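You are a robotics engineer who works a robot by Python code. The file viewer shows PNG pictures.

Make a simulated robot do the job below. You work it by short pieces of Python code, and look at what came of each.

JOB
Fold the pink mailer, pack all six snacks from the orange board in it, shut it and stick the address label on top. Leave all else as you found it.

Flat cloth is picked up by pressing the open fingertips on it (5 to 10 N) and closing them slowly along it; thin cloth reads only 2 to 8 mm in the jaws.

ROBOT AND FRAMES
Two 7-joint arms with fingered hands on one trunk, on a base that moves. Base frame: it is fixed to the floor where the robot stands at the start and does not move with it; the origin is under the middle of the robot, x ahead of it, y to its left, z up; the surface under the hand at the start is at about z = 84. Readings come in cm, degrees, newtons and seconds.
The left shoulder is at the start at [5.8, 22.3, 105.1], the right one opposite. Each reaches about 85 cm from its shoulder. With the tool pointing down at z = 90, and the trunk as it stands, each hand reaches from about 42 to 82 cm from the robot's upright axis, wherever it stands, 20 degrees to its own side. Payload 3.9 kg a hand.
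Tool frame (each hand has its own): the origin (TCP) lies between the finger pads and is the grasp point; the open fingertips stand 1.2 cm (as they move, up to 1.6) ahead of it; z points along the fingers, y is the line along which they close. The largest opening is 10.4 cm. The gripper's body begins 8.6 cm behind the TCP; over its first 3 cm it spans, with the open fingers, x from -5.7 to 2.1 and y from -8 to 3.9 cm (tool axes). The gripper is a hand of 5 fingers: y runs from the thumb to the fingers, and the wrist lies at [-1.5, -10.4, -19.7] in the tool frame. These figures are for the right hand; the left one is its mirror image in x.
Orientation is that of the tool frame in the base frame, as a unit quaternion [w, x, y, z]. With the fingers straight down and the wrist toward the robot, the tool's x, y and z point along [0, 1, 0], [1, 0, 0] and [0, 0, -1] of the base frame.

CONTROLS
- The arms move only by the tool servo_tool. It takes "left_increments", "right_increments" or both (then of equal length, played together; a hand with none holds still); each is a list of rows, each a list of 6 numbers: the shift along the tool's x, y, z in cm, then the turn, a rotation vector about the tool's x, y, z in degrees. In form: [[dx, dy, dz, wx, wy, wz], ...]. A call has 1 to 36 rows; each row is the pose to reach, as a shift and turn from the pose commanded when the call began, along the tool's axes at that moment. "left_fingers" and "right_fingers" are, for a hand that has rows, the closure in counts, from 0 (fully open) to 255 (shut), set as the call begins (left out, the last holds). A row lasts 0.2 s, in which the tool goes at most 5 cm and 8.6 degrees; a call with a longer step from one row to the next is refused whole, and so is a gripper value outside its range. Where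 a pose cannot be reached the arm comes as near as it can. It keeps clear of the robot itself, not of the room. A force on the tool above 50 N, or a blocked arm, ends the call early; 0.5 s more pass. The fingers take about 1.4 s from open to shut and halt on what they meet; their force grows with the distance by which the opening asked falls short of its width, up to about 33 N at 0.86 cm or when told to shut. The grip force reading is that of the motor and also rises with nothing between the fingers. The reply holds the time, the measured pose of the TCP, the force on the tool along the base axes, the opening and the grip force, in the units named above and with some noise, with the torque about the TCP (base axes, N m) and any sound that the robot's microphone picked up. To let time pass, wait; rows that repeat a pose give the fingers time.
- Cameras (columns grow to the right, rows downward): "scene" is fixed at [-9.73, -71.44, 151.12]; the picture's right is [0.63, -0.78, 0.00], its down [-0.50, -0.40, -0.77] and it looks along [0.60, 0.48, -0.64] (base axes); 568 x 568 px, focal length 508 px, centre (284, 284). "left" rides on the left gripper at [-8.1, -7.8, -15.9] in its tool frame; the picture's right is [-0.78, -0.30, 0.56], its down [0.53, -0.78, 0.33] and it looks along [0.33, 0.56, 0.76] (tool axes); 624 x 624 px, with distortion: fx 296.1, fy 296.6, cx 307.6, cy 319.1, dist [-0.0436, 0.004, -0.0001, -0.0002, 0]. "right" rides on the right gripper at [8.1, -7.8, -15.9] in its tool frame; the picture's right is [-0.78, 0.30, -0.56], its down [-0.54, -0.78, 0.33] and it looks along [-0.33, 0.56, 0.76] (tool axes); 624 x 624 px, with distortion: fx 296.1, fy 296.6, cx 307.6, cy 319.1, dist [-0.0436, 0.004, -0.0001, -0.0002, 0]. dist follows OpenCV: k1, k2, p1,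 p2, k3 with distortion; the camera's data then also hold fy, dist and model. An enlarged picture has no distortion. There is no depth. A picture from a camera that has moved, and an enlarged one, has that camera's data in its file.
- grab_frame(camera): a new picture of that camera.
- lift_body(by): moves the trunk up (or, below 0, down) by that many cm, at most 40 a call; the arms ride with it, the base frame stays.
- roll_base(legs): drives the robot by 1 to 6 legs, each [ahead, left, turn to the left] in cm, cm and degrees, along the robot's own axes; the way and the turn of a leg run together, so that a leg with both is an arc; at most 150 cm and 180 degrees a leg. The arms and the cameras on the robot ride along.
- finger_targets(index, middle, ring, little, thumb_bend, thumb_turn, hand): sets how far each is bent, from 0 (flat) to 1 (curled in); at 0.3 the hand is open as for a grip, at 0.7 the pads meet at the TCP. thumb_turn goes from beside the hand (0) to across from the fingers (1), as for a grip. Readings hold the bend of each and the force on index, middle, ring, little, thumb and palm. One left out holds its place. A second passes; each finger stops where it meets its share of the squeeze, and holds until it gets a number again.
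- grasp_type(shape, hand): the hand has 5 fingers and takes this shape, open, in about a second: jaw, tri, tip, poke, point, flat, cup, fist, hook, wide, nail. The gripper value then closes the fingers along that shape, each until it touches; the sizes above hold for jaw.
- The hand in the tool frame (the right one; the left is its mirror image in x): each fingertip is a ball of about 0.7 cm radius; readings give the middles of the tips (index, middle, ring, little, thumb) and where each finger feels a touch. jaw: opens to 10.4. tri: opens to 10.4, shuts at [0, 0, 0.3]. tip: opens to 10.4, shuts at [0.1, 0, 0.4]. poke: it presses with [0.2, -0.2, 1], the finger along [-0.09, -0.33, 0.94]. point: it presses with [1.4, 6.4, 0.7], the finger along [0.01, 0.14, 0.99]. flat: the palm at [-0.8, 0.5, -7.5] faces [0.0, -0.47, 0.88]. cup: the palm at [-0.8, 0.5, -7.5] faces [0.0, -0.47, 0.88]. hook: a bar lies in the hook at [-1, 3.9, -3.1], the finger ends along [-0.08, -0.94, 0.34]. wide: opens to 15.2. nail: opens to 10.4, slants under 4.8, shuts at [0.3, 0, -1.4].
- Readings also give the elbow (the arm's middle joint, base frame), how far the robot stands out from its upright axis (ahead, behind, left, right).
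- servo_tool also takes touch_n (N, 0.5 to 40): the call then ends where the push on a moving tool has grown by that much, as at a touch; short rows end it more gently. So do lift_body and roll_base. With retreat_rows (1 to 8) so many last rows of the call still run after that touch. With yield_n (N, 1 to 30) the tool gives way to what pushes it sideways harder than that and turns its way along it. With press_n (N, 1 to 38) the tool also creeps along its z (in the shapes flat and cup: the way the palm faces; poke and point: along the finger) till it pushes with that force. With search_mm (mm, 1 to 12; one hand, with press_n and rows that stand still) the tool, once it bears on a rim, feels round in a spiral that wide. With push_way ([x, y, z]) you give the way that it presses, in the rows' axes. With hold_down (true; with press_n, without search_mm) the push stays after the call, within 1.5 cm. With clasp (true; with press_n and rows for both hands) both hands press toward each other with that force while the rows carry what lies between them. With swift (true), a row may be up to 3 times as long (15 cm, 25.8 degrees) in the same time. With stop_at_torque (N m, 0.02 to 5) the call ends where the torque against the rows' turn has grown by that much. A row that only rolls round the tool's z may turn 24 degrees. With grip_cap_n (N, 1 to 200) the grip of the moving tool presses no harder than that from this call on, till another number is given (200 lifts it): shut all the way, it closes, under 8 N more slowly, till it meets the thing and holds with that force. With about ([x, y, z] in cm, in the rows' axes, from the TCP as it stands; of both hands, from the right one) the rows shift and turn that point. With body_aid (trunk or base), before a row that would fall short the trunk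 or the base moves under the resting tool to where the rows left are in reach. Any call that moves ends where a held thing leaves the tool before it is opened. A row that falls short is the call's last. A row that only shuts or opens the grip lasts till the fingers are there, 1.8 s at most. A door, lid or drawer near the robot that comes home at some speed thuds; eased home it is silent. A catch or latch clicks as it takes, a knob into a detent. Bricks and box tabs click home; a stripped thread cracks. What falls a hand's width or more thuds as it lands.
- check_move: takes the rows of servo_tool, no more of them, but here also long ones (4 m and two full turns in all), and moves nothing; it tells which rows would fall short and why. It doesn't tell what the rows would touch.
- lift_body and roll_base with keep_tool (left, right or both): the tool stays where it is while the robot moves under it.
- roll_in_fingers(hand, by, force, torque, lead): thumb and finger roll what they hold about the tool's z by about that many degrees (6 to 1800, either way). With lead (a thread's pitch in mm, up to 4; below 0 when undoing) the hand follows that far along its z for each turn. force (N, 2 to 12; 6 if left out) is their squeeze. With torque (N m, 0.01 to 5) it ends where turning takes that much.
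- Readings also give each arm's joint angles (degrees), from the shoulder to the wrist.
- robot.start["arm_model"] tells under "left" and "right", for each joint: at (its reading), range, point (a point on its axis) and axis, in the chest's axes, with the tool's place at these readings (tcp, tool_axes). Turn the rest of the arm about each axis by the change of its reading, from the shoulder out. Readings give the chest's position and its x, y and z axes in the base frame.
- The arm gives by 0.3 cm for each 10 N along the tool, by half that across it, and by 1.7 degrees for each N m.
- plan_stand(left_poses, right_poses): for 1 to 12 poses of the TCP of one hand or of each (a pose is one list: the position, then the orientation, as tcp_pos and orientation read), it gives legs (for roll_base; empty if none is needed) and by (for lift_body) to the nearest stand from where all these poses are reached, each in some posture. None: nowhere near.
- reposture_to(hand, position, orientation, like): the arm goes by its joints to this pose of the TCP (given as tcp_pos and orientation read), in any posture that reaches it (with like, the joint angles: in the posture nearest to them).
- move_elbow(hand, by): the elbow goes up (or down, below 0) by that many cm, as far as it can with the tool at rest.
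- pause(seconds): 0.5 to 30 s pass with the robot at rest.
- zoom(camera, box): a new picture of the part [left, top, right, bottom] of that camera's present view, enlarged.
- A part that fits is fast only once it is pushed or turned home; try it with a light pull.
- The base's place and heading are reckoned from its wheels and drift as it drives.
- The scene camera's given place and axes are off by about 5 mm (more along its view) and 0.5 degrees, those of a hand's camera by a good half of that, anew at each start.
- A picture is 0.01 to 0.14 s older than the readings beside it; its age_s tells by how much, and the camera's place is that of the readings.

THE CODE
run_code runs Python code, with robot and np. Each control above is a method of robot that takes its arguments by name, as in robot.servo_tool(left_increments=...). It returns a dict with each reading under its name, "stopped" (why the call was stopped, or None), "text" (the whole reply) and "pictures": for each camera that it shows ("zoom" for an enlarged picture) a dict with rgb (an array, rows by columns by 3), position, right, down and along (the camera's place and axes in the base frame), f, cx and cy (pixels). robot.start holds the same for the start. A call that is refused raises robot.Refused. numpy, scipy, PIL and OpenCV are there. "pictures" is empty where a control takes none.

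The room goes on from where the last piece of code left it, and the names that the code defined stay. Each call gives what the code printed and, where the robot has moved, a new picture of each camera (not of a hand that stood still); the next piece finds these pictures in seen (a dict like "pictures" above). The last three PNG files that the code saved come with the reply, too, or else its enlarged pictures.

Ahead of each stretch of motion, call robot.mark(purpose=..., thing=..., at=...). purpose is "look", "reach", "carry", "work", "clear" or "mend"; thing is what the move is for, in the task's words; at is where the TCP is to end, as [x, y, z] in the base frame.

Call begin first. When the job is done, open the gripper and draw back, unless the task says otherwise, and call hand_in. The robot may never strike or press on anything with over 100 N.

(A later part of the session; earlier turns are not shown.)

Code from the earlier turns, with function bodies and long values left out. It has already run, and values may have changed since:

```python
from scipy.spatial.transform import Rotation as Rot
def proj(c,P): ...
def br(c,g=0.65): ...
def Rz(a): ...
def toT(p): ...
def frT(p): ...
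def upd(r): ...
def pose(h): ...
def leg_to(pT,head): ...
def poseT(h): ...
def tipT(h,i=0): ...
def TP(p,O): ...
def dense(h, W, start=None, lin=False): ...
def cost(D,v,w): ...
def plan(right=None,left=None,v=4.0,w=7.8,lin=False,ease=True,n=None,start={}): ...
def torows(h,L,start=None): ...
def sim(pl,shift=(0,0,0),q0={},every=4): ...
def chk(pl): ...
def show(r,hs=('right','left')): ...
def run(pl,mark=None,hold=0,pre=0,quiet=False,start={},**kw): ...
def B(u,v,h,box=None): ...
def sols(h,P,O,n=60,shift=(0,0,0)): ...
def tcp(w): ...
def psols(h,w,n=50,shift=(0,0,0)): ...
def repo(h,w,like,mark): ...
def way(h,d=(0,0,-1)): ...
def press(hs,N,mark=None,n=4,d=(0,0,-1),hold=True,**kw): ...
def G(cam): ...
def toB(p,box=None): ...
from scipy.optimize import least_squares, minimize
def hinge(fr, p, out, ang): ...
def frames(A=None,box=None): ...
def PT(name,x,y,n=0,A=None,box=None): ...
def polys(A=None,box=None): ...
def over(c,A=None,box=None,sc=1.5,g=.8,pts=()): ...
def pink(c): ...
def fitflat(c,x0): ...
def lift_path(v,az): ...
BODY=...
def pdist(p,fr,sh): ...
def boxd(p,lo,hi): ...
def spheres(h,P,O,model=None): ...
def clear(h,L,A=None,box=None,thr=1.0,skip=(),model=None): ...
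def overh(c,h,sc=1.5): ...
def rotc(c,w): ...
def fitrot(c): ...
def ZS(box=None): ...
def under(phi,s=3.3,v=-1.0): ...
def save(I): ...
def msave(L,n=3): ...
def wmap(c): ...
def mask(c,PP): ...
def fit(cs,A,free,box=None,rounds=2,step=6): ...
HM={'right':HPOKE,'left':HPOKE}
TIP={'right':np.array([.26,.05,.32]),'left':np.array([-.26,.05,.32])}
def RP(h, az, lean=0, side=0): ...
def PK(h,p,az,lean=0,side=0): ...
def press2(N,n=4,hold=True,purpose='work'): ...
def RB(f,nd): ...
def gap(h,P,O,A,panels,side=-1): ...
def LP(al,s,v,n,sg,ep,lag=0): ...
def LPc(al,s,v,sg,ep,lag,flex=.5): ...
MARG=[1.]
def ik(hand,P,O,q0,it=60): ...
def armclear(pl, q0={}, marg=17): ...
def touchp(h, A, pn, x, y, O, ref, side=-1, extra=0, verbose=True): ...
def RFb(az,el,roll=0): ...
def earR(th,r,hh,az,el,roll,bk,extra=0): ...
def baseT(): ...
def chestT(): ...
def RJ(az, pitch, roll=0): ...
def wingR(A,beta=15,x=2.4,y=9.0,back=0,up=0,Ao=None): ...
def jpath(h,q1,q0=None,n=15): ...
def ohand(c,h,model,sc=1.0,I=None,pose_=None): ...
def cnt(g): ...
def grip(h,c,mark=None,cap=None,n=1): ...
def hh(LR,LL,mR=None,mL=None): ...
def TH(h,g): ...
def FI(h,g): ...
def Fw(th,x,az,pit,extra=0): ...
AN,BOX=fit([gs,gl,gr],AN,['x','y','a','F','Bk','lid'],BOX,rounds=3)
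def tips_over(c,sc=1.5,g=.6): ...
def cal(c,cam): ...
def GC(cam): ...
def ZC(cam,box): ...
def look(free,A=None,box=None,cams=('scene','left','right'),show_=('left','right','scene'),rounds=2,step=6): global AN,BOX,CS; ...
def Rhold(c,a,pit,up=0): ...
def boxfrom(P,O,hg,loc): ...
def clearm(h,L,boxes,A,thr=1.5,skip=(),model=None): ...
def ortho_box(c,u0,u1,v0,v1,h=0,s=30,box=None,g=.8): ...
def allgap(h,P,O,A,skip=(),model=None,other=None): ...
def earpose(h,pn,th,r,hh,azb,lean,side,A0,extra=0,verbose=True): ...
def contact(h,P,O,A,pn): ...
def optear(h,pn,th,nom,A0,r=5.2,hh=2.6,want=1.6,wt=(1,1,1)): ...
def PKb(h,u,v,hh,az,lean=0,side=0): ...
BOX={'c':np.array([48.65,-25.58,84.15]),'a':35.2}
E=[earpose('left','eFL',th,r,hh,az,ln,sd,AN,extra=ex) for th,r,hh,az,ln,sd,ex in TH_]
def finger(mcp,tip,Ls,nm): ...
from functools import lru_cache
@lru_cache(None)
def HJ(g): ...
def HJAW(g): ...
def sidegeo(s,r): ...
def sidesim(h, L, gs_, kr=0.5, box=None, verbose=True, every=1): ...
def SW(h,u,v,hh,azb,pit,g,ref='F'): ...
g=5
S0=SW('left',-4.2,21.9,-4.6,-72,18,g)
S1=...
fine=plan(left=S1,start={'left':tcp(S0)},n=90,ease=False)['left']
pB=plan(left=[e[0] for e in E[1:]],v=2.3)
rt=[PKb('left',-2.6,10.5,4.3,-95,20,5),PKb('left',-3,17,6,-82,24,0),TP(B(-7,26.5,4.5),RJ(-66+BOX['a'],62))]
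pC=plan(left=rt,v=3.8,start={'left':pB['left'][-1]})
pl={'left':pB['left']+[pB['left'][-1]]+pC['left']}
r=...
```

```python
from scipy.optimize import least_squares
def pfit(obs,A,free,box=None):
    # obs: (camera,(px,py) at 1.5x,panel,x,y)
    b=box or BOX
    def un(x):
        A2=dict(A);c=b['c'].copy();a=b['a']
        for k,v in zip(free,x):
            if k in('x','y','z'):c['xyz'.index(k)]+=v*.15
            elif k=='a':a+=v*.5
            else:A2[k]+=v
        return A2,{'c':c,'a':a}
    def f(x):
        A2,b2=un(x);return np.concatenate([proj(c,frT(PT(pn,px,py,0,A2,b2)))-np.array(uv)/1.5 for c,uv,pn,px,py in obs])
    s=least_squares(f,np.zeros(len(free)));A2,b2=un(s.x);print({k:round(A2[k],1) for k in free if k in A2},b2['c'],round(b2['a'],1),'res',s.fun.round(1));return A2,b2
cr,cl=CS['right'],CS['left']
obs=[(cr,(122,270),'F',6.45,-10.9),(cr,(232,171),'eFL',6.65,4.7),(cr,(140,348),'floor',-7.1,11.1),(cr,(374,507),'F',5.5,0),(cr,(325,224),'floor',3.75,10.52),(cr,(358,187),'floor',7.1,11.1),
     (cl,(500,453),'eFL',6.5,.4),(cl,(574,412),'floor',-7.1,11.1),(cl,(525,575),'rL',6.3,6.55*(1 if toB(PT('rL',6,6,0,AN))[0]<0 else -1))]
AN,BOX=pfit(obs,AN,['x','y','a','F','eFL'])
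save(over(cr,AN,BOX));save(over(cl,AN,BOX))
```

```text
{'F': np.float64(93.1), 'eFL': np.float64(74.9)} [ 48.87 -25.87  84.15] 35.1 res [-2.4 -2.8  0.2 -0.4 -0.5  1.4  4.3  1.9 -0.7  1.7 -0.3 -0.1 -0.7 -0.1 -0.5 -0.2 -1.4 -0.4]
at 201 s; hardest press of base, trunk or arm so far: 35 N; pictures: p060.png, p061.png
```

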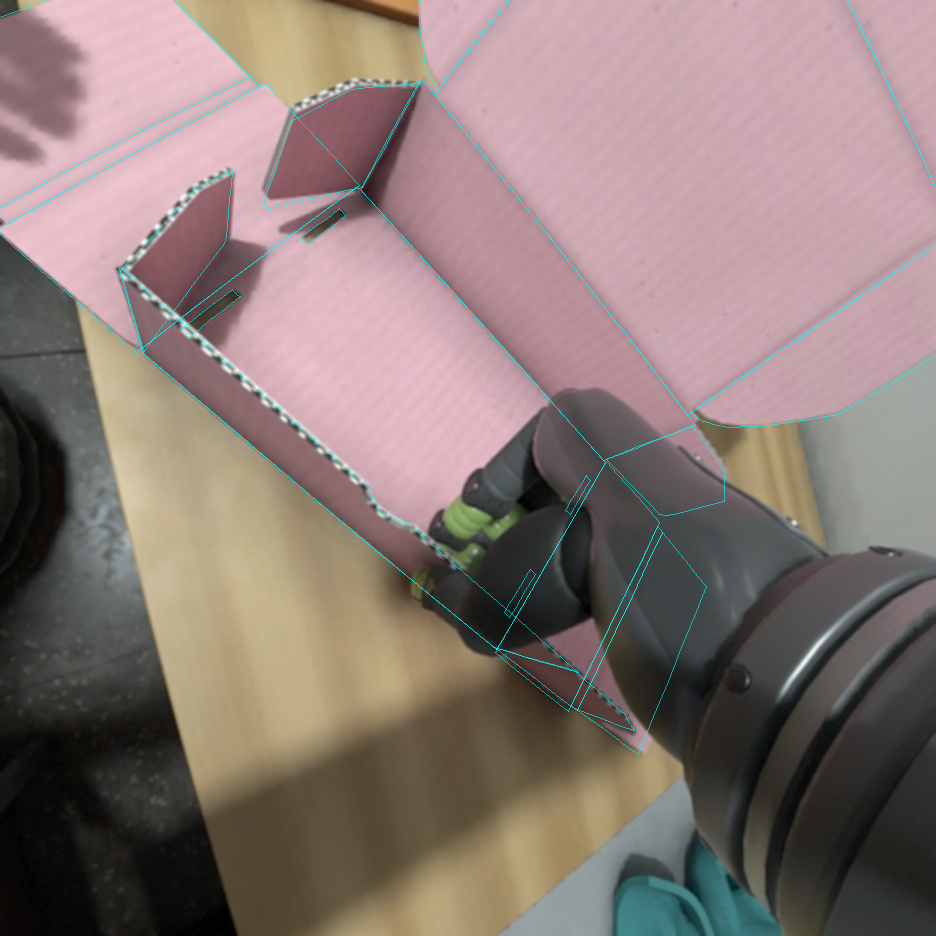

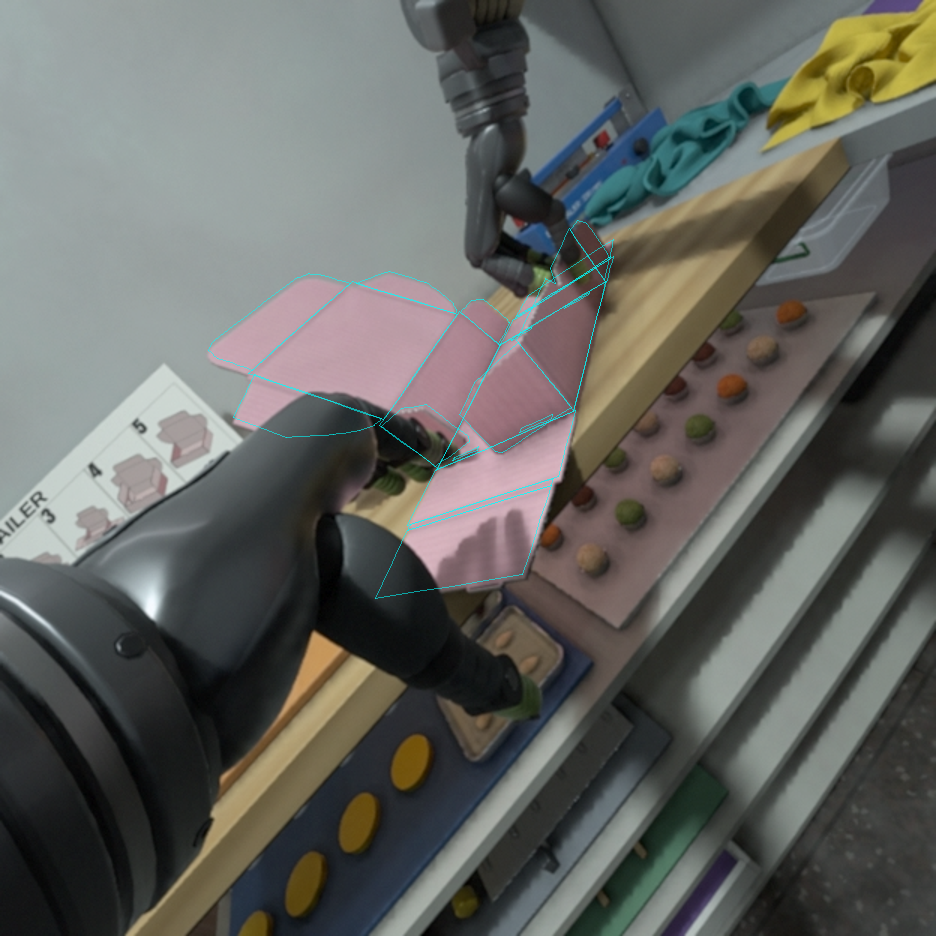

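```python
BOX={'c':np.array([48.78,-25.72,84.15]),'a':35.2}
def about(h,p,axis,deg,shift=(0,0,0)):
    P,O=poseT(h);R=Rot.from_rotvec(np.array(axis)*np.radians(deg)).as_matrix();return TP(p+R@(P-p)+np.array(shift),R@O)
vax=Rz(BOX['a'])@np.array([0,1,0])
wR=about('right',B(-7.1,-3.6,0),vax,-6.5)
g=5;HM['left']=HJAW(g)
S0=SW('left',-4.7,22.5,-5.0,-62,18,g)
Sa=[SW('left',-7.5,29,3,-62,42,g),SW('left',-7.3,28.3,-3.8,-62,23,g)]
pl=plan(left=Sa+[S0],right=[wR],v=3.5)
clear('left',pl['left'],AN,thr=1.5);clear('left',pl['left'][:4],AN,thr=1.5,model=HJAW(10.4));c=chk(pl);armclear({'left':pl['left']});MARG[0]=17;q=sim({'left':pl['left']},every=3)
S1=[SW('left',-4.6,22.3,1.2,-64,18,g),SW('left',-3.8,20.1,6.5,-76,22,g),SW('left',-2.2,16,8.6,-86,27,g),SW('left',-1.2,12.15,4.6,-90,33,g,'T'),SW('left',-1.2,12.1,4.6,-90,52,g,'T'),SW('left',-1.2,12.1,4.3,-90,70,g,'T')]
p2=plan(left=S1,start={'left':tcp(S0)},v=2.6,w=6);sim(p2,q0=q,every=3);MARG[0]=1
fine=plan(left=S1,start={'left':tcp(S0)},n=70,ease=False)['left']
o=sidesim('left',[tcp(S0)]+fine,[g]*91,.5,every=7)
clear('left',fine,dict(AN,eFL=90,eBL=90),thr=1.5,skip=('sL','rL','eFL','eBL'));hh([tcp(wR)],fine,HJAW(0));c=chk({'left':pl['left']+p2['left']})
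```

```text
left clear<1.5: {'mpip/rL': (0.6, 8), 'rtip/table': (1.4, 8), 'rpip/rL': (1.4, 8), 'mmid/rL': (1.5, 8)}
left clear<1.5: {}
9 rows: every row is in reach
left arm gap (17.7, 'table', 8, np.float64(1.0)) elbow z [93, 92, 91, 90, 89, 88, 87, 87, 87] q [  16.   21.  -69.   76. -113.  -60.  138.] err 0.0
left 0 [ 27.  38. -65. 131. -18. -63.  61.] err 0.0 elbow [ 5. 33. 94.] wrist [10.  3. 99.]
left 3 [  6.  36. -64. 119. -74. -49.  94.] err 0.0 elbow [-4. 34. 90.] wrist [ 4.  5. 87.]
left 6 [  12.   24.  -69.   83. -112.  -60.  135.] err 0.0 elbow [-2. 27. 88.] wrist [ 8.  3. 73.]
left 8 [  16.   21.  -69.   76. -113.  -60.  138.] err 0.0 elbow [ 0. 25. 88.] wrist [11.  1. 72.]
left 0 [  16.   22.  -69.   80. -111.  -58.  136.] err 0.0 elbow [ 0. 25. 88.] wrist [11.  1. 74.]
left 3 [  17.   29.  -65.   97. -103.  -45.  128.] err 0.0 elbow [ 1. 29. 90.] wrist [13.  3. 82.]
left 6 [ 31.  36. -65. 100. -97. -24. 138.] err 0.0 elbow [ 7. 32. 94.] wrist [21.  5. 89.]
left 9 [ 45.  29. -68.  89. -98. -14. 147.] err 0.0 elbow [13. 28. 97.] wrist [29.  2. 93.]
left 12 [ 72.  29. -96.  89. -38. -17. 113.] err 0.0 elbow [ 20.  27. 107.] wrist [31. -0. 98.]
left 15 [  96.   19. -123.   86.   -5.  -15.  110.] err 0.0 elbow [ 23.  21. 119.] wrist [ 33.  -3. 103.]
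left 17 [ 101.   14. -130.   83.    9.  -12.  106.] err 0.0 elbow [ 23.  18. 122.] wrist [ 34.  -5. 105.]
0 s 0 r 0 edge [24.5  0. ] [] pen -0.59
7 s 10 r 11 edge [23.9  3.7] ['mpip/r'] pen 0.00
14 s 23 r 21 edge [22.1  7.3] ['mdip/r'] pen 0.00
21 s 32 r 33 edge [19.6  9.7] ['mdip/r'] pen 0.00
28 s 49 r 37 edge [16.1 11.8] ['itip/r', 'mdip/r'] pen 0.00
35 s 50 r 87 edge [10.6  9.9] ['ttip/s', 'itip/r', 'mtip/r'] pen 0.00
42 s 88 r 58 edge [ 5.8 10.6] ['ttip/s', 'mtip/r'] pen 0.00
49 s 88 r 71 edge [5.1 9.3] ['ttip/s', 'mtip/r'] pen 0.00
56 s 88 r 83 edge [4.7 8. ] ['ttip/s', 'mtip/r'] pen 0.00
63 s 88 r 95 edge [4.6 6.6] ['ttip/s', 'mtip/r'] pen 0.00
70 s 88 r 108 edge [4.8 5.2] ['ttip/s', 'mtip/r'] pen 0.00
left clear<1.5: {'rtip/table': (1.2, 6)}
hand-hand gap (5.7, 'imcp', 'mpip', 69)
27 rows: every row is in reach
at 206 s; hardest press of base, trunk or arm so far: 35 N; pictures: scene
```

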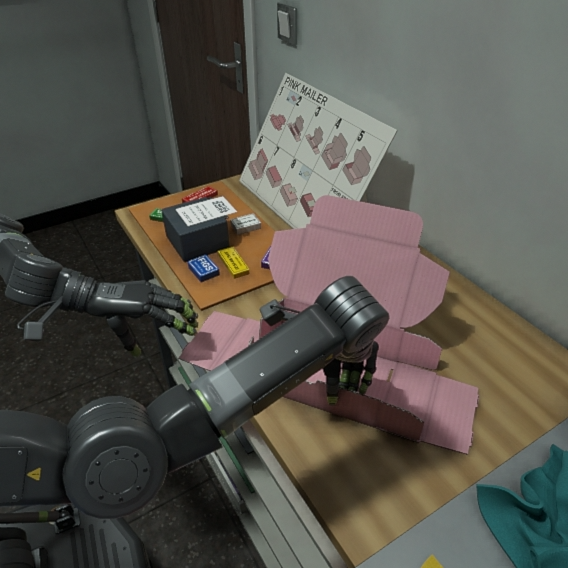

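```python
r=run(pl,('reach','pink mailer left side wall','left'),left_fingers=cnt(g));print(r['left_fingertips'],r['right_fingertips'])
CS={k:GC(k) for k in('scene','left','right')}
save(over(CS['right'],dict(AN,F=87),BOX));save(ohand(CS['left'],'left',HJAW(g),1.5,over(CS['left'],dict(AN,F=87),BOX)))
```

```text
t 209.4 stopped: None []
right tcpT [ 45.54 -32.63  88.11] indexT [ 44.93 -32.33  87.99] F_T [-0.62  1.48 10.8 ] ff [29.2, 1.3, 0.1, 0.0, 29.1, 0.0] gap 0.01 
   q [59.8, 13.0, -22.4, 53.1, 45.2, -84.4, -41.4] elbowT [ 11.52 -38.77 102.2 ]
left tcpT [ 30.49 -10.42  76.49] indexT [ 31.44 -11.59  79.37] F_T [-0.06 -0.13  0.5 ] ff [0.0, 0.0, 0.0, 0.0, 0.1, 0.0] gap 4.87 
   q [16.8, 20.9, -70.9, 75.8, -111.3, -60.8, 138.3] elbowT [ 0.77 24.81 87.91]
  | right_touch: [[0.62, -0.54, 0.27], [-0.99, -0.88, 0.18], -, -, [-0.1, -1.02, 0.12]]
  | left joints allow a turn about the tool's z of: [270.0, -110.0]
  | right joints allow a turn about the tool's z of: [130.0, -20.0]
  | hardest press of base, trunk or arm so far: 35 N
  | stops so far: 1
[[-0.63, 3.16, 0.41], [1.12, 3.25, 0.41], [2.82, 3.29, -0.03], [4.2, 3.43, -1.19], [-0.02, -3.33, 0.29]] [[0.64, -0.2, 0.14], [-1.1, -0.26, 0.11], [-2.58, -0.7, -0.23], [-4.33, 0.08, -1.25], [-0.06, -1.49, 0.2]]
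at 209 s; hardest press of base, trunk or arm so far: 35 N; pictures: scene, right, left, p062.png, p063.png
```

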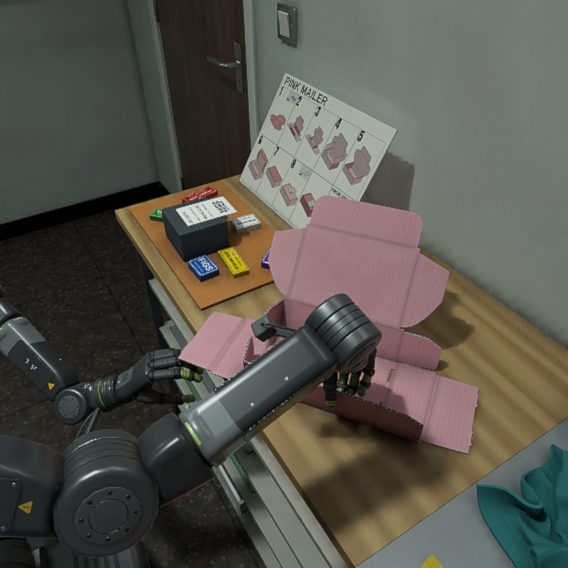

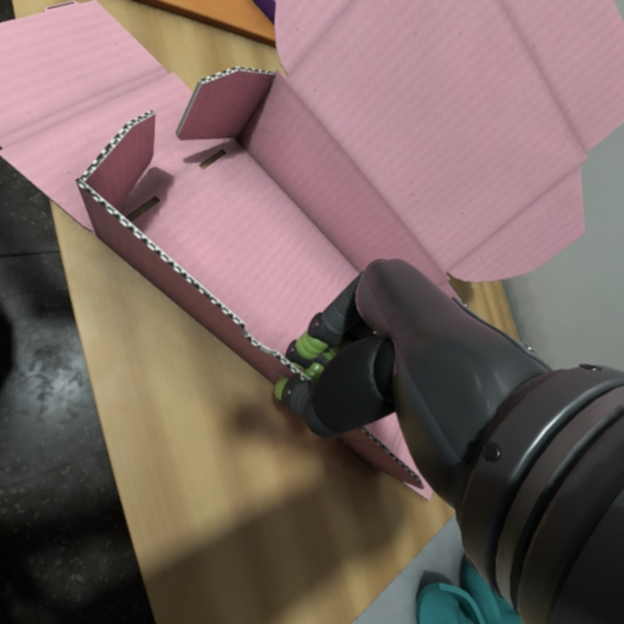

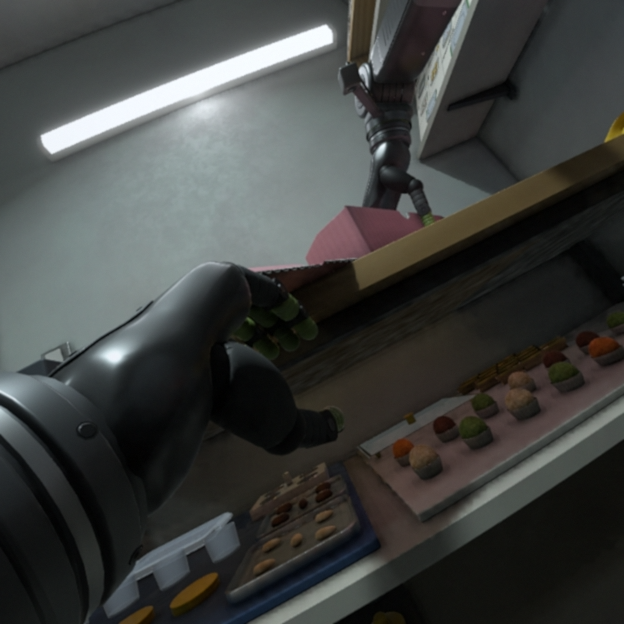

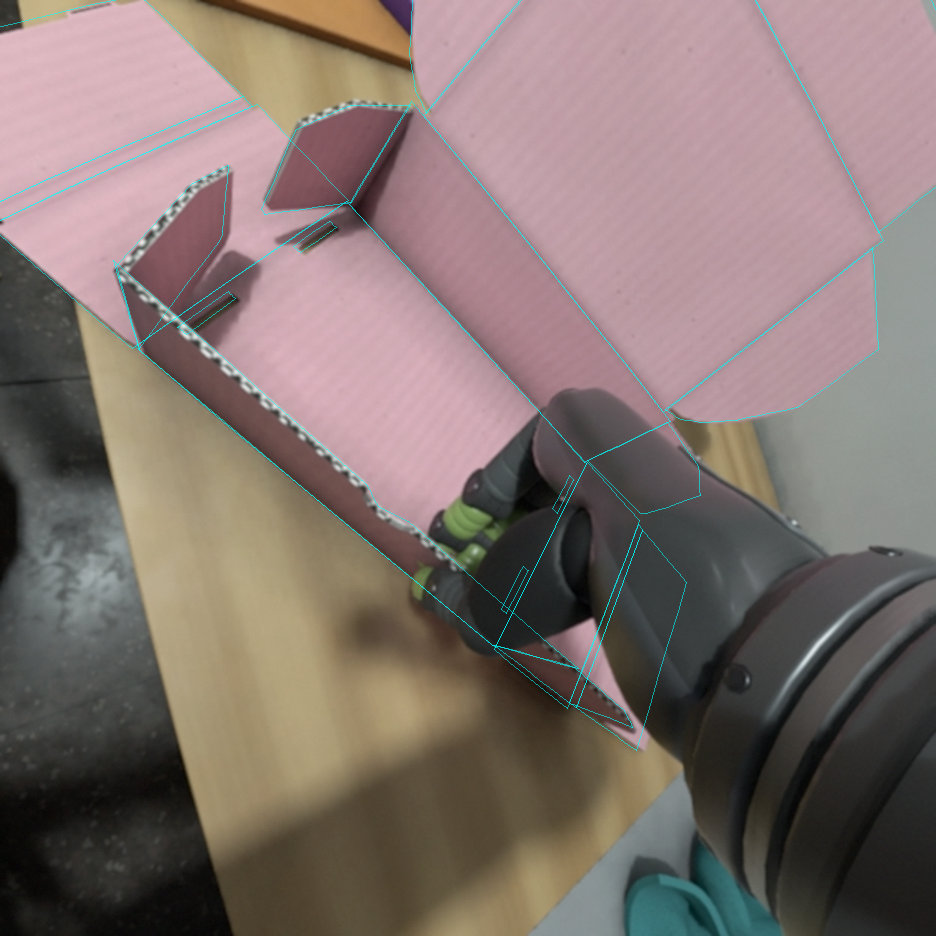

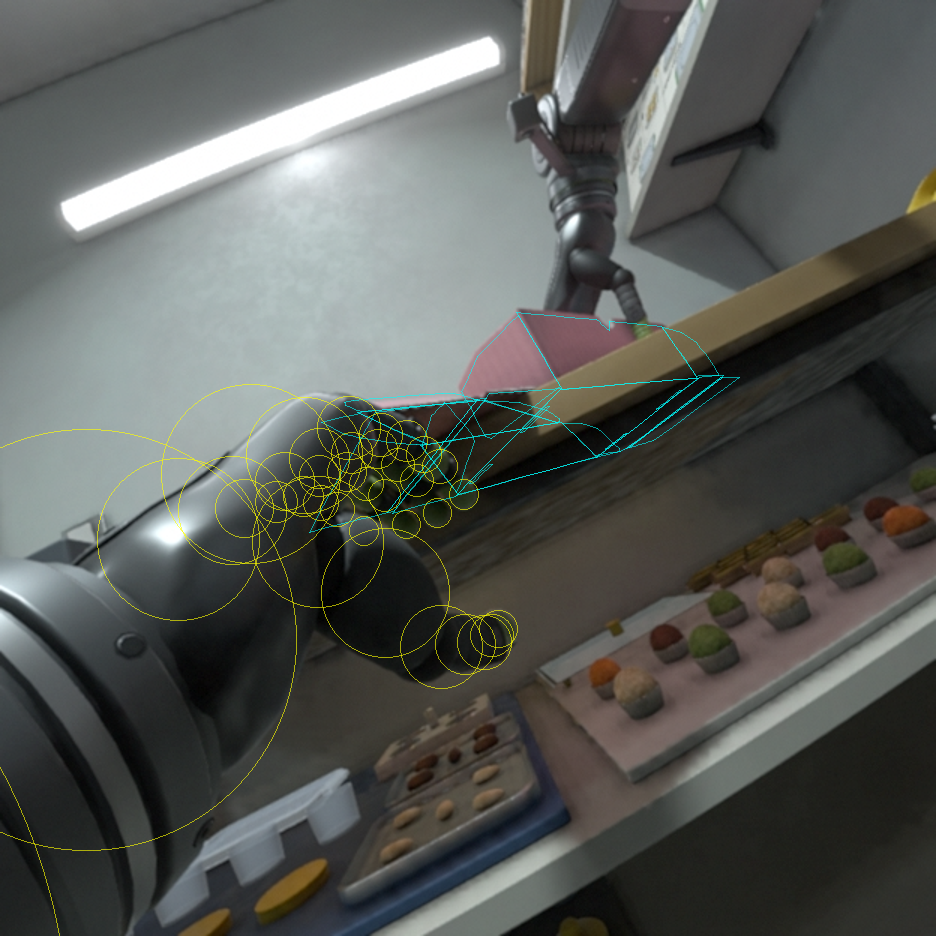

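```python
AN['F']=87
p2=plan(left=S1[:4],v=2.5,w=6);c=chk(p2)
r=run(p2,('work','pink mailer left side wall'));print(toT(r['right_force']),r['right_finger forces'],r['left_finger forces'])
A2=dict(AN,sL=88,rL=58,eFL=90,eBL=90)
look(['x','y','a','sL','rL','Bk'],A2,show_=('left','right'))
```

```text
12 rows: every row is in reach
t 212.4 stopped: None []
left tcpT [ 41.57 -17.81  91.88] indexT [ 42.25 -19.89  94.45] F_T [-2.36  1.94  0.4 ] ff [0.1, 3.0, 0.1, 0.0, 0.0, 0.0] gap 5.04 
   q [47.0, 28.1, -68.7, 87.1, -94.8, -11.2, 146.0] elbowT [14.12 26.93 97.41]
  | left_touch: [-, [1.06, 2.97, 1.19], -, -, -]
  | right_touch: [[0.72, -0.63, 0.21], [-0.89, -0.77, 0.18], -, -, [-0.05, -1.09, 0.15]]
  | left joints allow a turn about the tool's z of: [120.0, 0.0]
  | hardest press of base, trunk or arm so far: 35 N
  | stops so far: 1
[ 0.31  0.95 11.  ] [29.2, 1.0, 0.1, 0.0, 29.2, 0.1] [0.1, 3.0, 0.1, 0.0, 0.0, 0.0]
{'sL': np.float64(92.3), 'rL': np.float64(43.9), 'Bk': np.float64(77.4)} [ 48.97 -25.68  84.15] 35.7
at 212 s; hardest press of base, trunk or arm so far: 35 N; pictures: scene, left, p064.png, p065.png
```

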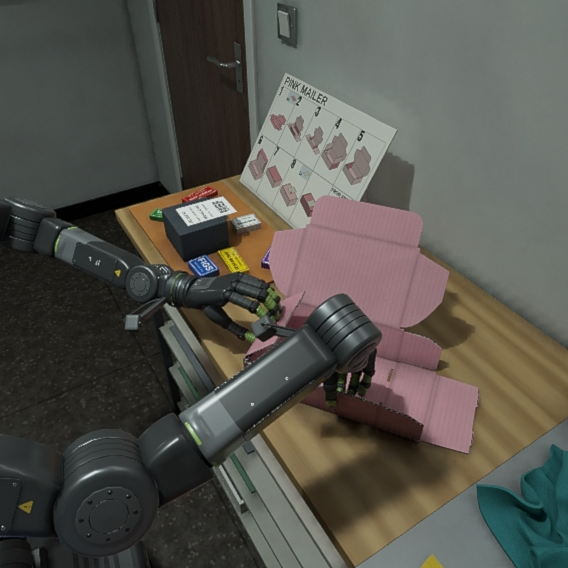

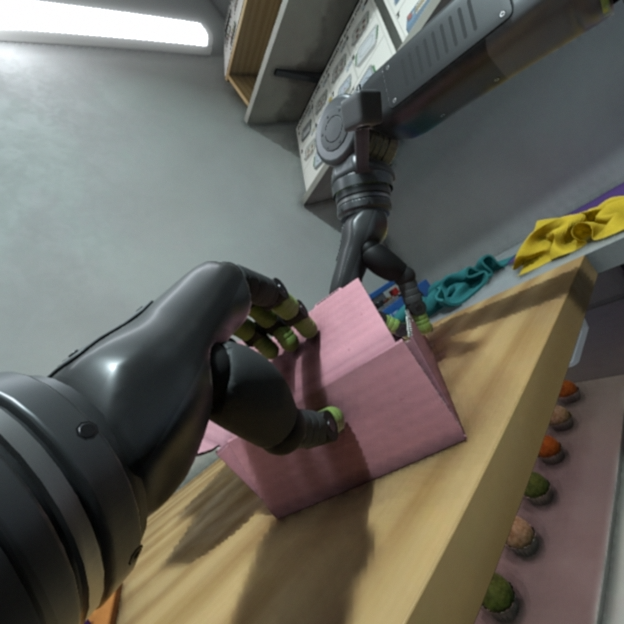

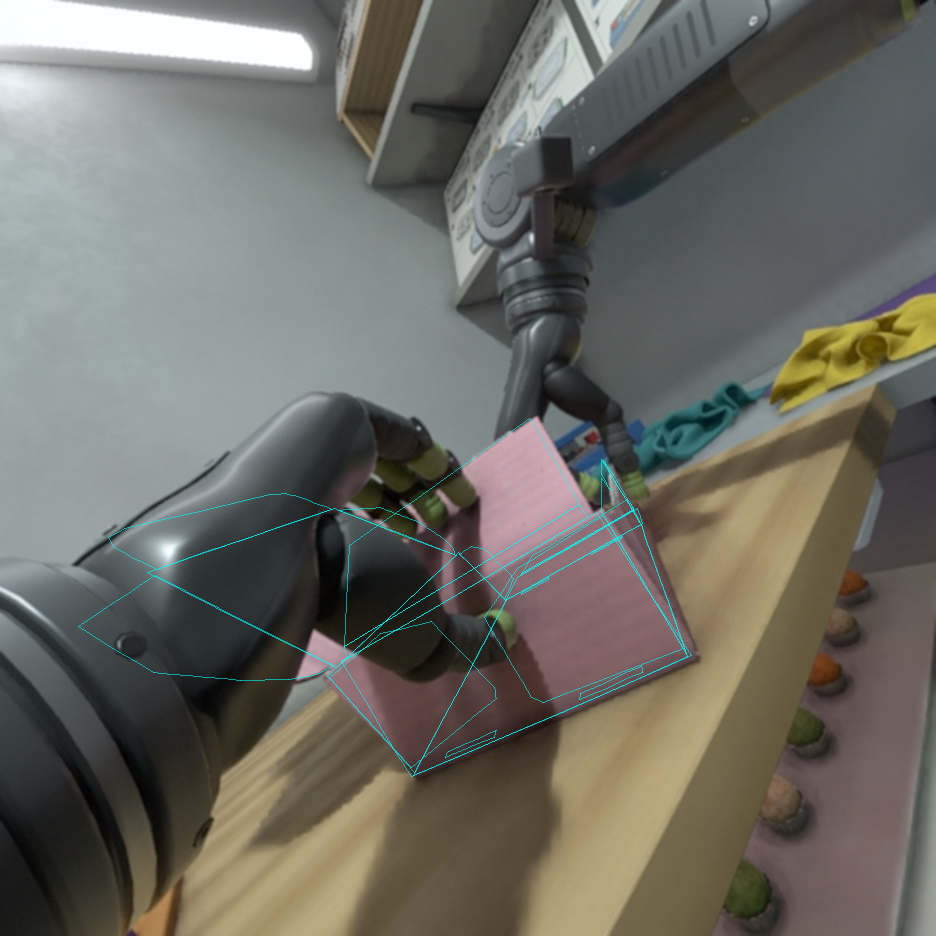

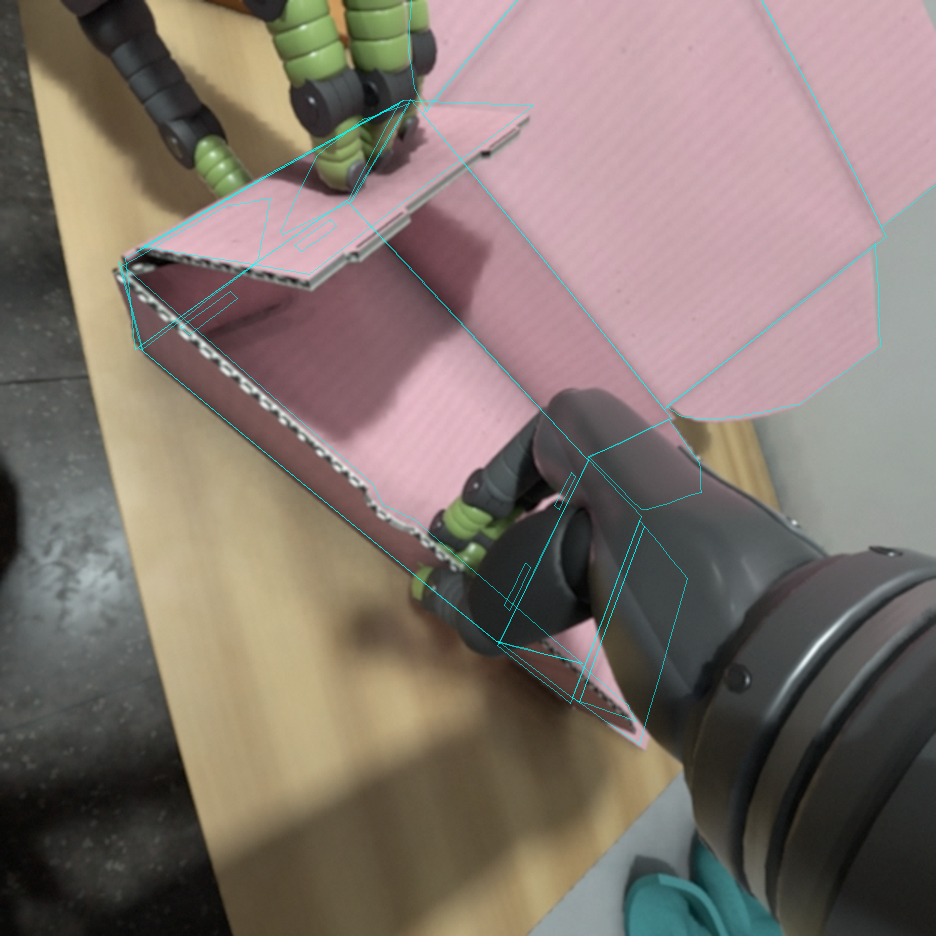

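```python
BOX={'c':np.array([48.8,-25.72,84.15]),'a':35.3}
p3=plan(left=[SW('left',-1.2,12.1,4.6,-90,52,g,'T'),SW('left',-1.2,12.1,4.2,-90,72,g,'T')],v=2.5,w=6);c=chk(p3)
if 'every row' in c['text']:
    r=run(p3,('work','pink mailer left inner wall'));print(toT(r['right_force']),r['right_finger forces'],r['left_finger forces'],r['left_fingertips'])
    look(['sL','rL','Bk'],dict(AN,sL=89,rL=108),show_=('left','right'))
```

```text
8 rows: every row is in reach
t 214.5 stopped: None []
left tcpT [ 42.64 -19.15  89.97] indexT [ 44.01 -22.03  90.66] F_T [-2.51  0.83  8.3 ] ff [0.4, 7.8, 0.0, 0.0, 1.0, 0.0] gap 5.14 
   q [104.1, 11.2, -133.8, 81.9, 6.8, -10.0, 112.1] elbowT [ 23.42  16.5  123.14]
  | left_touch: [[-0.57, 2.89, 0.83], [1.1, 3.32, 1.12], -, -, [0.0, -2.64, 0.43]]
  | right_touch: [[0.6, -0.62, 0.27], [-0.92, -0.88, 0.29], -, -, [-0.1, -1.11, 0.09]]
  | left joints allow a turn about the tool's z of: [80.0, -150.0]
  | hardest press of base, trunk or arm so far: 35 N
  | stops so far: 1
[ 0.08  1.61 11.2 ] [29.3, 1.9, 0.1, 0.0, 29.1, 0.0] [0.4, 7.8, 0.0, 0.0, 1.0, 0.0] [[-0.54, 3.2, 0.34], [0.93, 3.3, 0.33], [2.82, 3.29, -0.03], [4.2, 3.43, -1.19], [0.03, -3.34, 0.32]]
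{'sL': np.float64(91.8), 'rL': np.float64(108.1), 'Bk': np.float64(77.4)} [ 48.8  -25.72  84.15] 35.3
at 215 s; hardest press of base, trunk or arm so far: 35 N; pictures: scene, left, p066.png, p067.png
```

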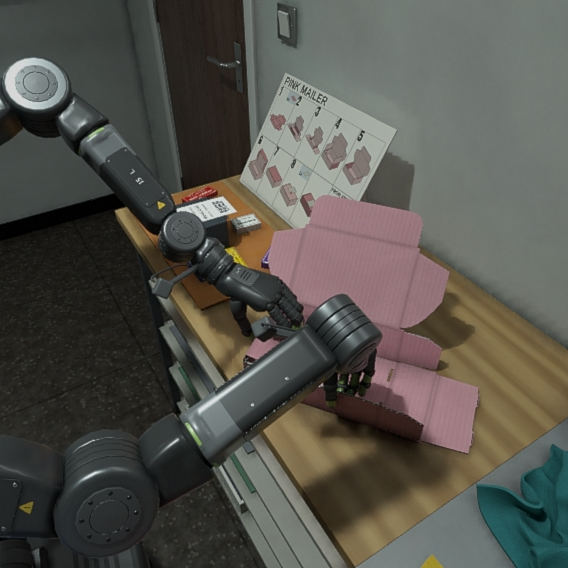

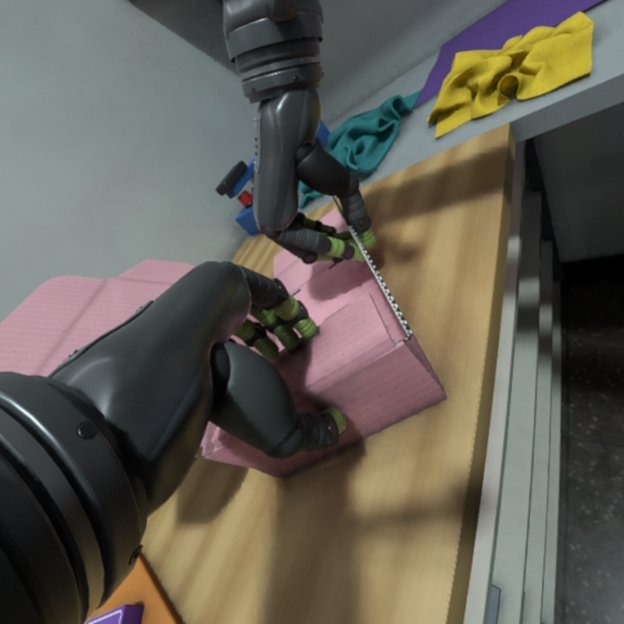

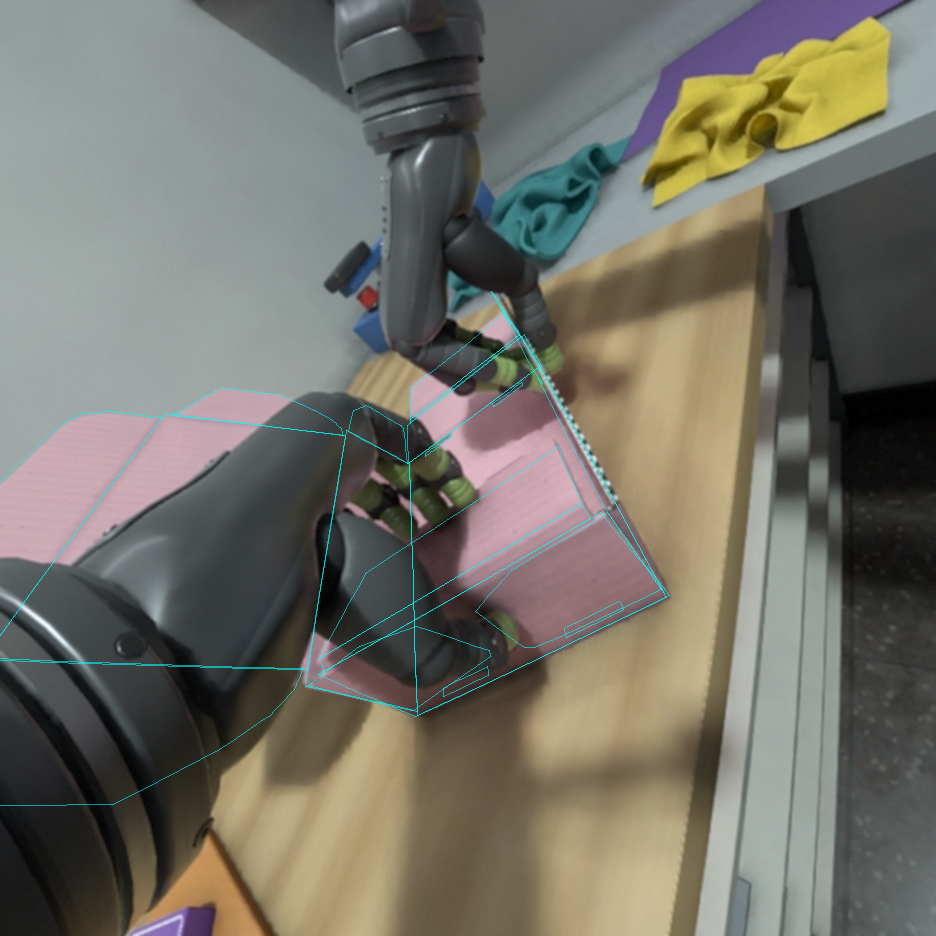

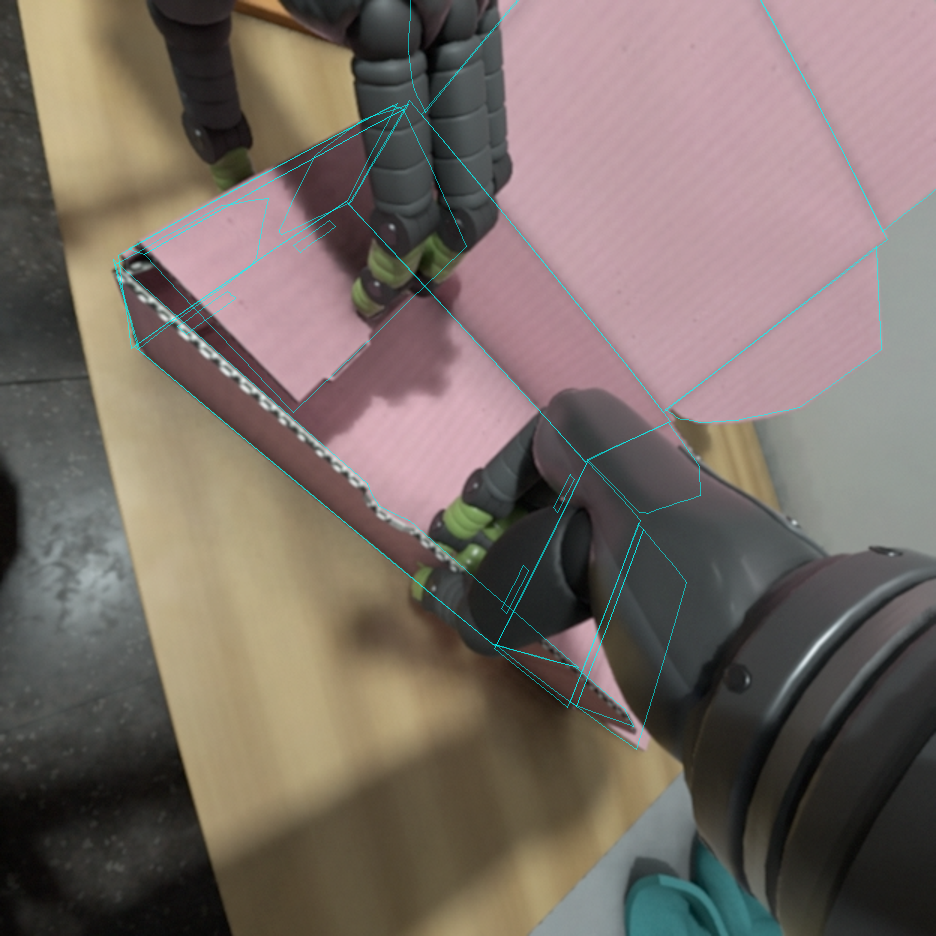

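```python
rowsL=[tcp(SW('left',-1.2,12.15,hh,-90,pit,gg,'T')) for hh,pit,gg in((3.7,78,3.5),(3.1,84,2.3),(2.7,89,2.2))]
pl={'left':rowsL};c=chk(pl);clear('left',rowsL,dict(AN,sL=90,rL=160),thr=1.2,model=HJAW(2.2))
if 'every row' in c['text']:
    r=run(pl,('work','pink mailer left inner wall'),left_fingers=cnt(2.2));print(toT(r['right_force']),r['right_finger forces'],r['left_finger forces'],r['left_fingertips'])
    print([toB(tipT('left',i)).round(1) for i in range(5)])
    AN.update(sL=90,rL=160);CS={k:GC(k) for k in('scene','left','right')};save(over(CS['right'],AN,BOX));save(br(ZC('right',[60,40,320,300])))
```

```text
3 rows: every row is in reach
left clear<1.2: {'ttip/sL': (-0.4, 0), 'itip/rL': (-0.3, 2), 'mtip/rL': (-0.3, 2), 'ttip/eFL': (-0.2, 0), 'rtip/rL': (-0.0, 2), 'td/sL': (0.4, 0), 'ltip/rL': (0.5, 2), 'td/eFL': (0.6, 0), 'ttip/rL': (1.1, 0), 'tip2/sL': (1.1, 0), 'idip/rL': (1.2, 2)}
t 217.5 stopped: None []
left tcpT [ 42.48 -18.94  90.02] indexT [ 43.91 -22.    90.08] F_T [ 2.18  0.12 46.8 ] ff [29.4, 13.5, 1.9, 0.0, 2.7, 0.0] gap 4.76 
   q [81.2, 16.0, -90.3, 74.1, 68.9, -42.8, 17.5] elbowT [ 23.15  18.97 112.07]
  | left_touch: [[-0.89, 3.57, 1.05], [0.98, 3.44, 1.06], [3.23, 2.79, 0.77], -, [-0.03, -2.17, 0.4]]
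  | right_touch: [[0.64, -0.51, 0.33], [-1.0, -0.85, 0.25], -, -, [-0.1, -1.0, 0.07]]
  | left joints allow a turn about the tool's z of: [60.0, -110.0]
  | hardest press of base, trunk or arm so far: 35 N
  | stops so far: 1
[ 4.98 -1.25  7.9 ] [31.2, 0.9, 0.3, 0.0, 27.9, 0.0] [29.4, 13.5, 1.9, 0.0, 2.7, 0.0] [[-0.59, 3.31, 0.27], [1.08, 3.54, 0.31], [2.79, 2.93, 0.06], [4.26, 2.75, -1.19], [-0.03, -2.84, 0.31]]
[array([-1.8,  5.9,  5.9]), array([-0.2,  5.6,  5.9]), array([1.5, 6.3, 6.1]), array([3. , 6.6, 7.3]), array([-1.3, 12. ,  5.3])]
at 217 s; hardest press of base, trunk or arm so far: 35 N; pictures: scene, left, p068.png, p069.png
```

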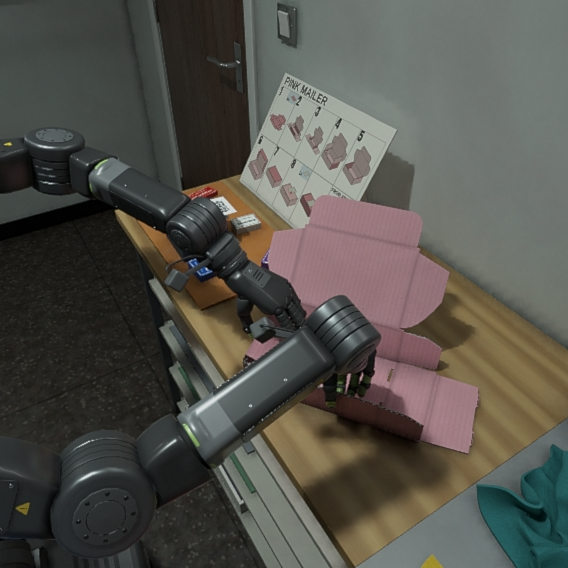

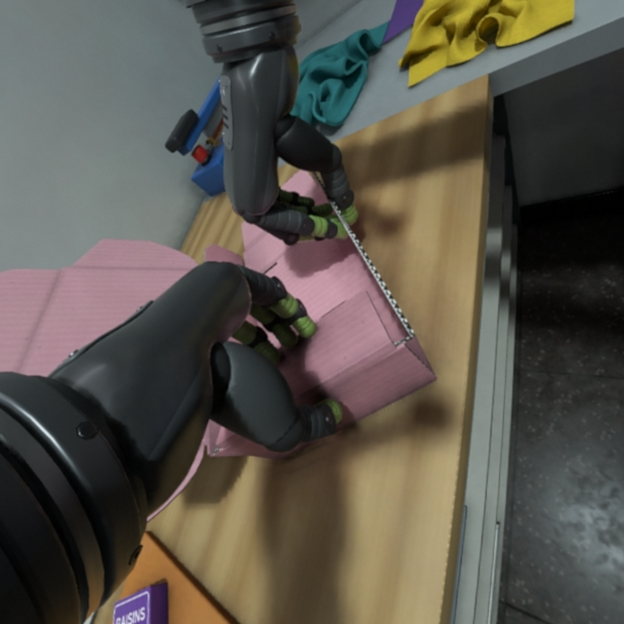

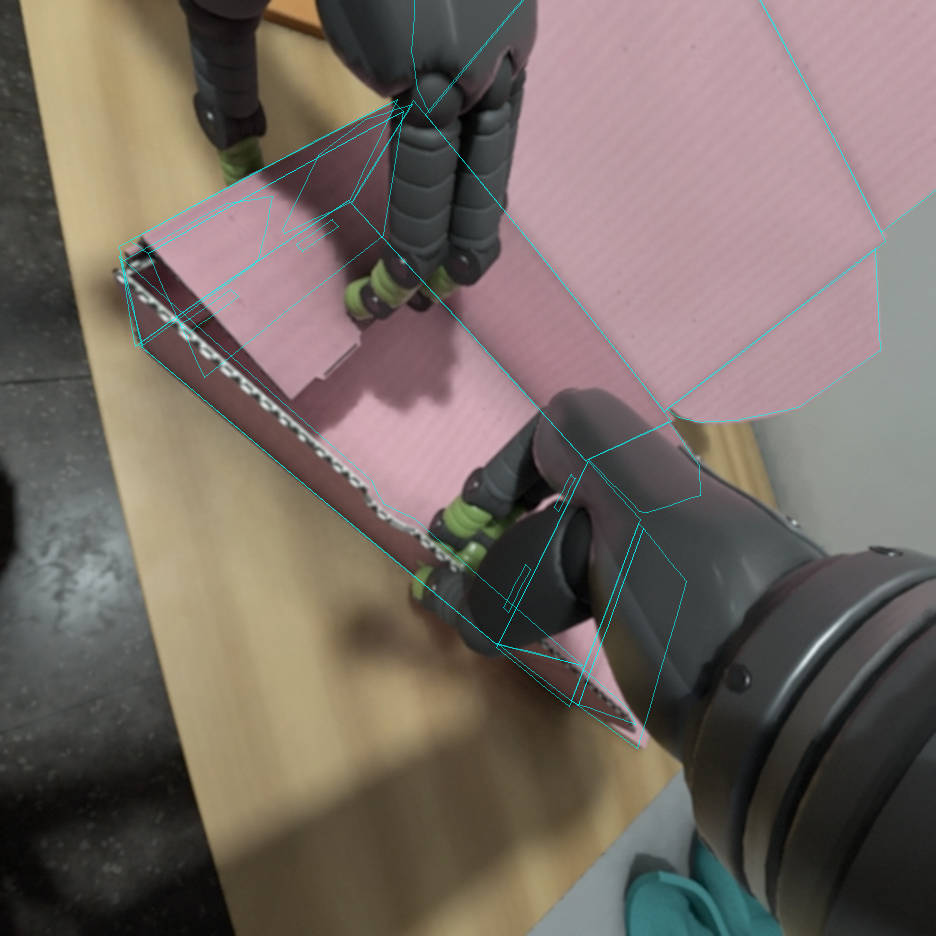

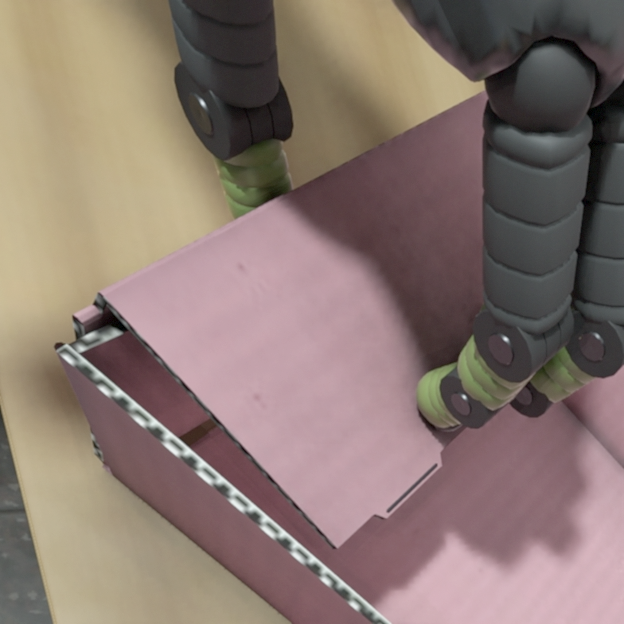

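```python
za=ZC('left',[160,390,280,510]);zb=ZC('left',[350,290,450,390]);zc=ZC('right',[220,30,340,150]);zd=ZS([235,290,335,390])
g=5
# back to the pose before, from the commanded one
Pc,Oc=rowsL[-1]
pl={'left':[tcp(SW('left',-1.2,12.3,hh,-90,pit,g,'T')) for hh,pit in((3.8,82),(4.6,75),(4.8,68),(4.8,62))]}
robot.mark(purpose='mend',thing='pink mailer left inner wall',at=[round(float(x),1) for x in frT(pl['left'][-1][0])])
r=run(pl,start={'left':(Pc,Oc)},left_fingers=cnt(g));print(toT(r['right_force']),r['right_finger forces'],[toB(tipT('left',i)).round(1) for i in range(5)])
msave([br(za,.6),br(zb,.6),br(zc,.6),br(zd,.6)],2)
CS={k:GC(k) for k in('scene','left','right')};save(over(CS['right'],dict(AN,rL=92),BOX))
```

```text
t 218.8 stopped: None []
left tcpT [ 42.26 -18.61  90.21] indexT [ 43.5  -21.37  91.31] F_T [ 0.16 -0.16  1.2 ] ff [0.1, 1.2, 0.0, 0.0, 0.9, 0.0] gap 5.05 
   q [67.5, 25.8, -81.7, 87.5, 37.5, -25.9, 34.1] elbowT [ 20.1   24.44 105.66]
  | left_touch: [-, [1.03, 3.12, 1.32], -, -, [-0.02, -2.75, 0.62]]
  | right_touch: [[0.58, -0.54, 0.31], [-0.92, -0.82, 0.18], -, -, [0.01, -1.04, 0.16]]
  | left joints allow a turn about the tool's z of: [10.0, -130.0]
  | hardest press of base, trunk or arm so far: 35 N
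  | stops so far: 1
[-0.83  0.56 10.1 ] [28.9, 0.7, 0.2, 0.1, 28.7, 0.1] [array([-1.8,  6.6,  7.2]), array([-0.2,  6.5,  7.1]), array([1.5, 6.8, 7.5]), array([3.1, 7.1, 8.8]), array([-1.2, 12.4,  4.2])]
at 219 s; hardest press of base, trunk or arm so far: 35 N; pictures: scene, left, p070.png, p071.png
```

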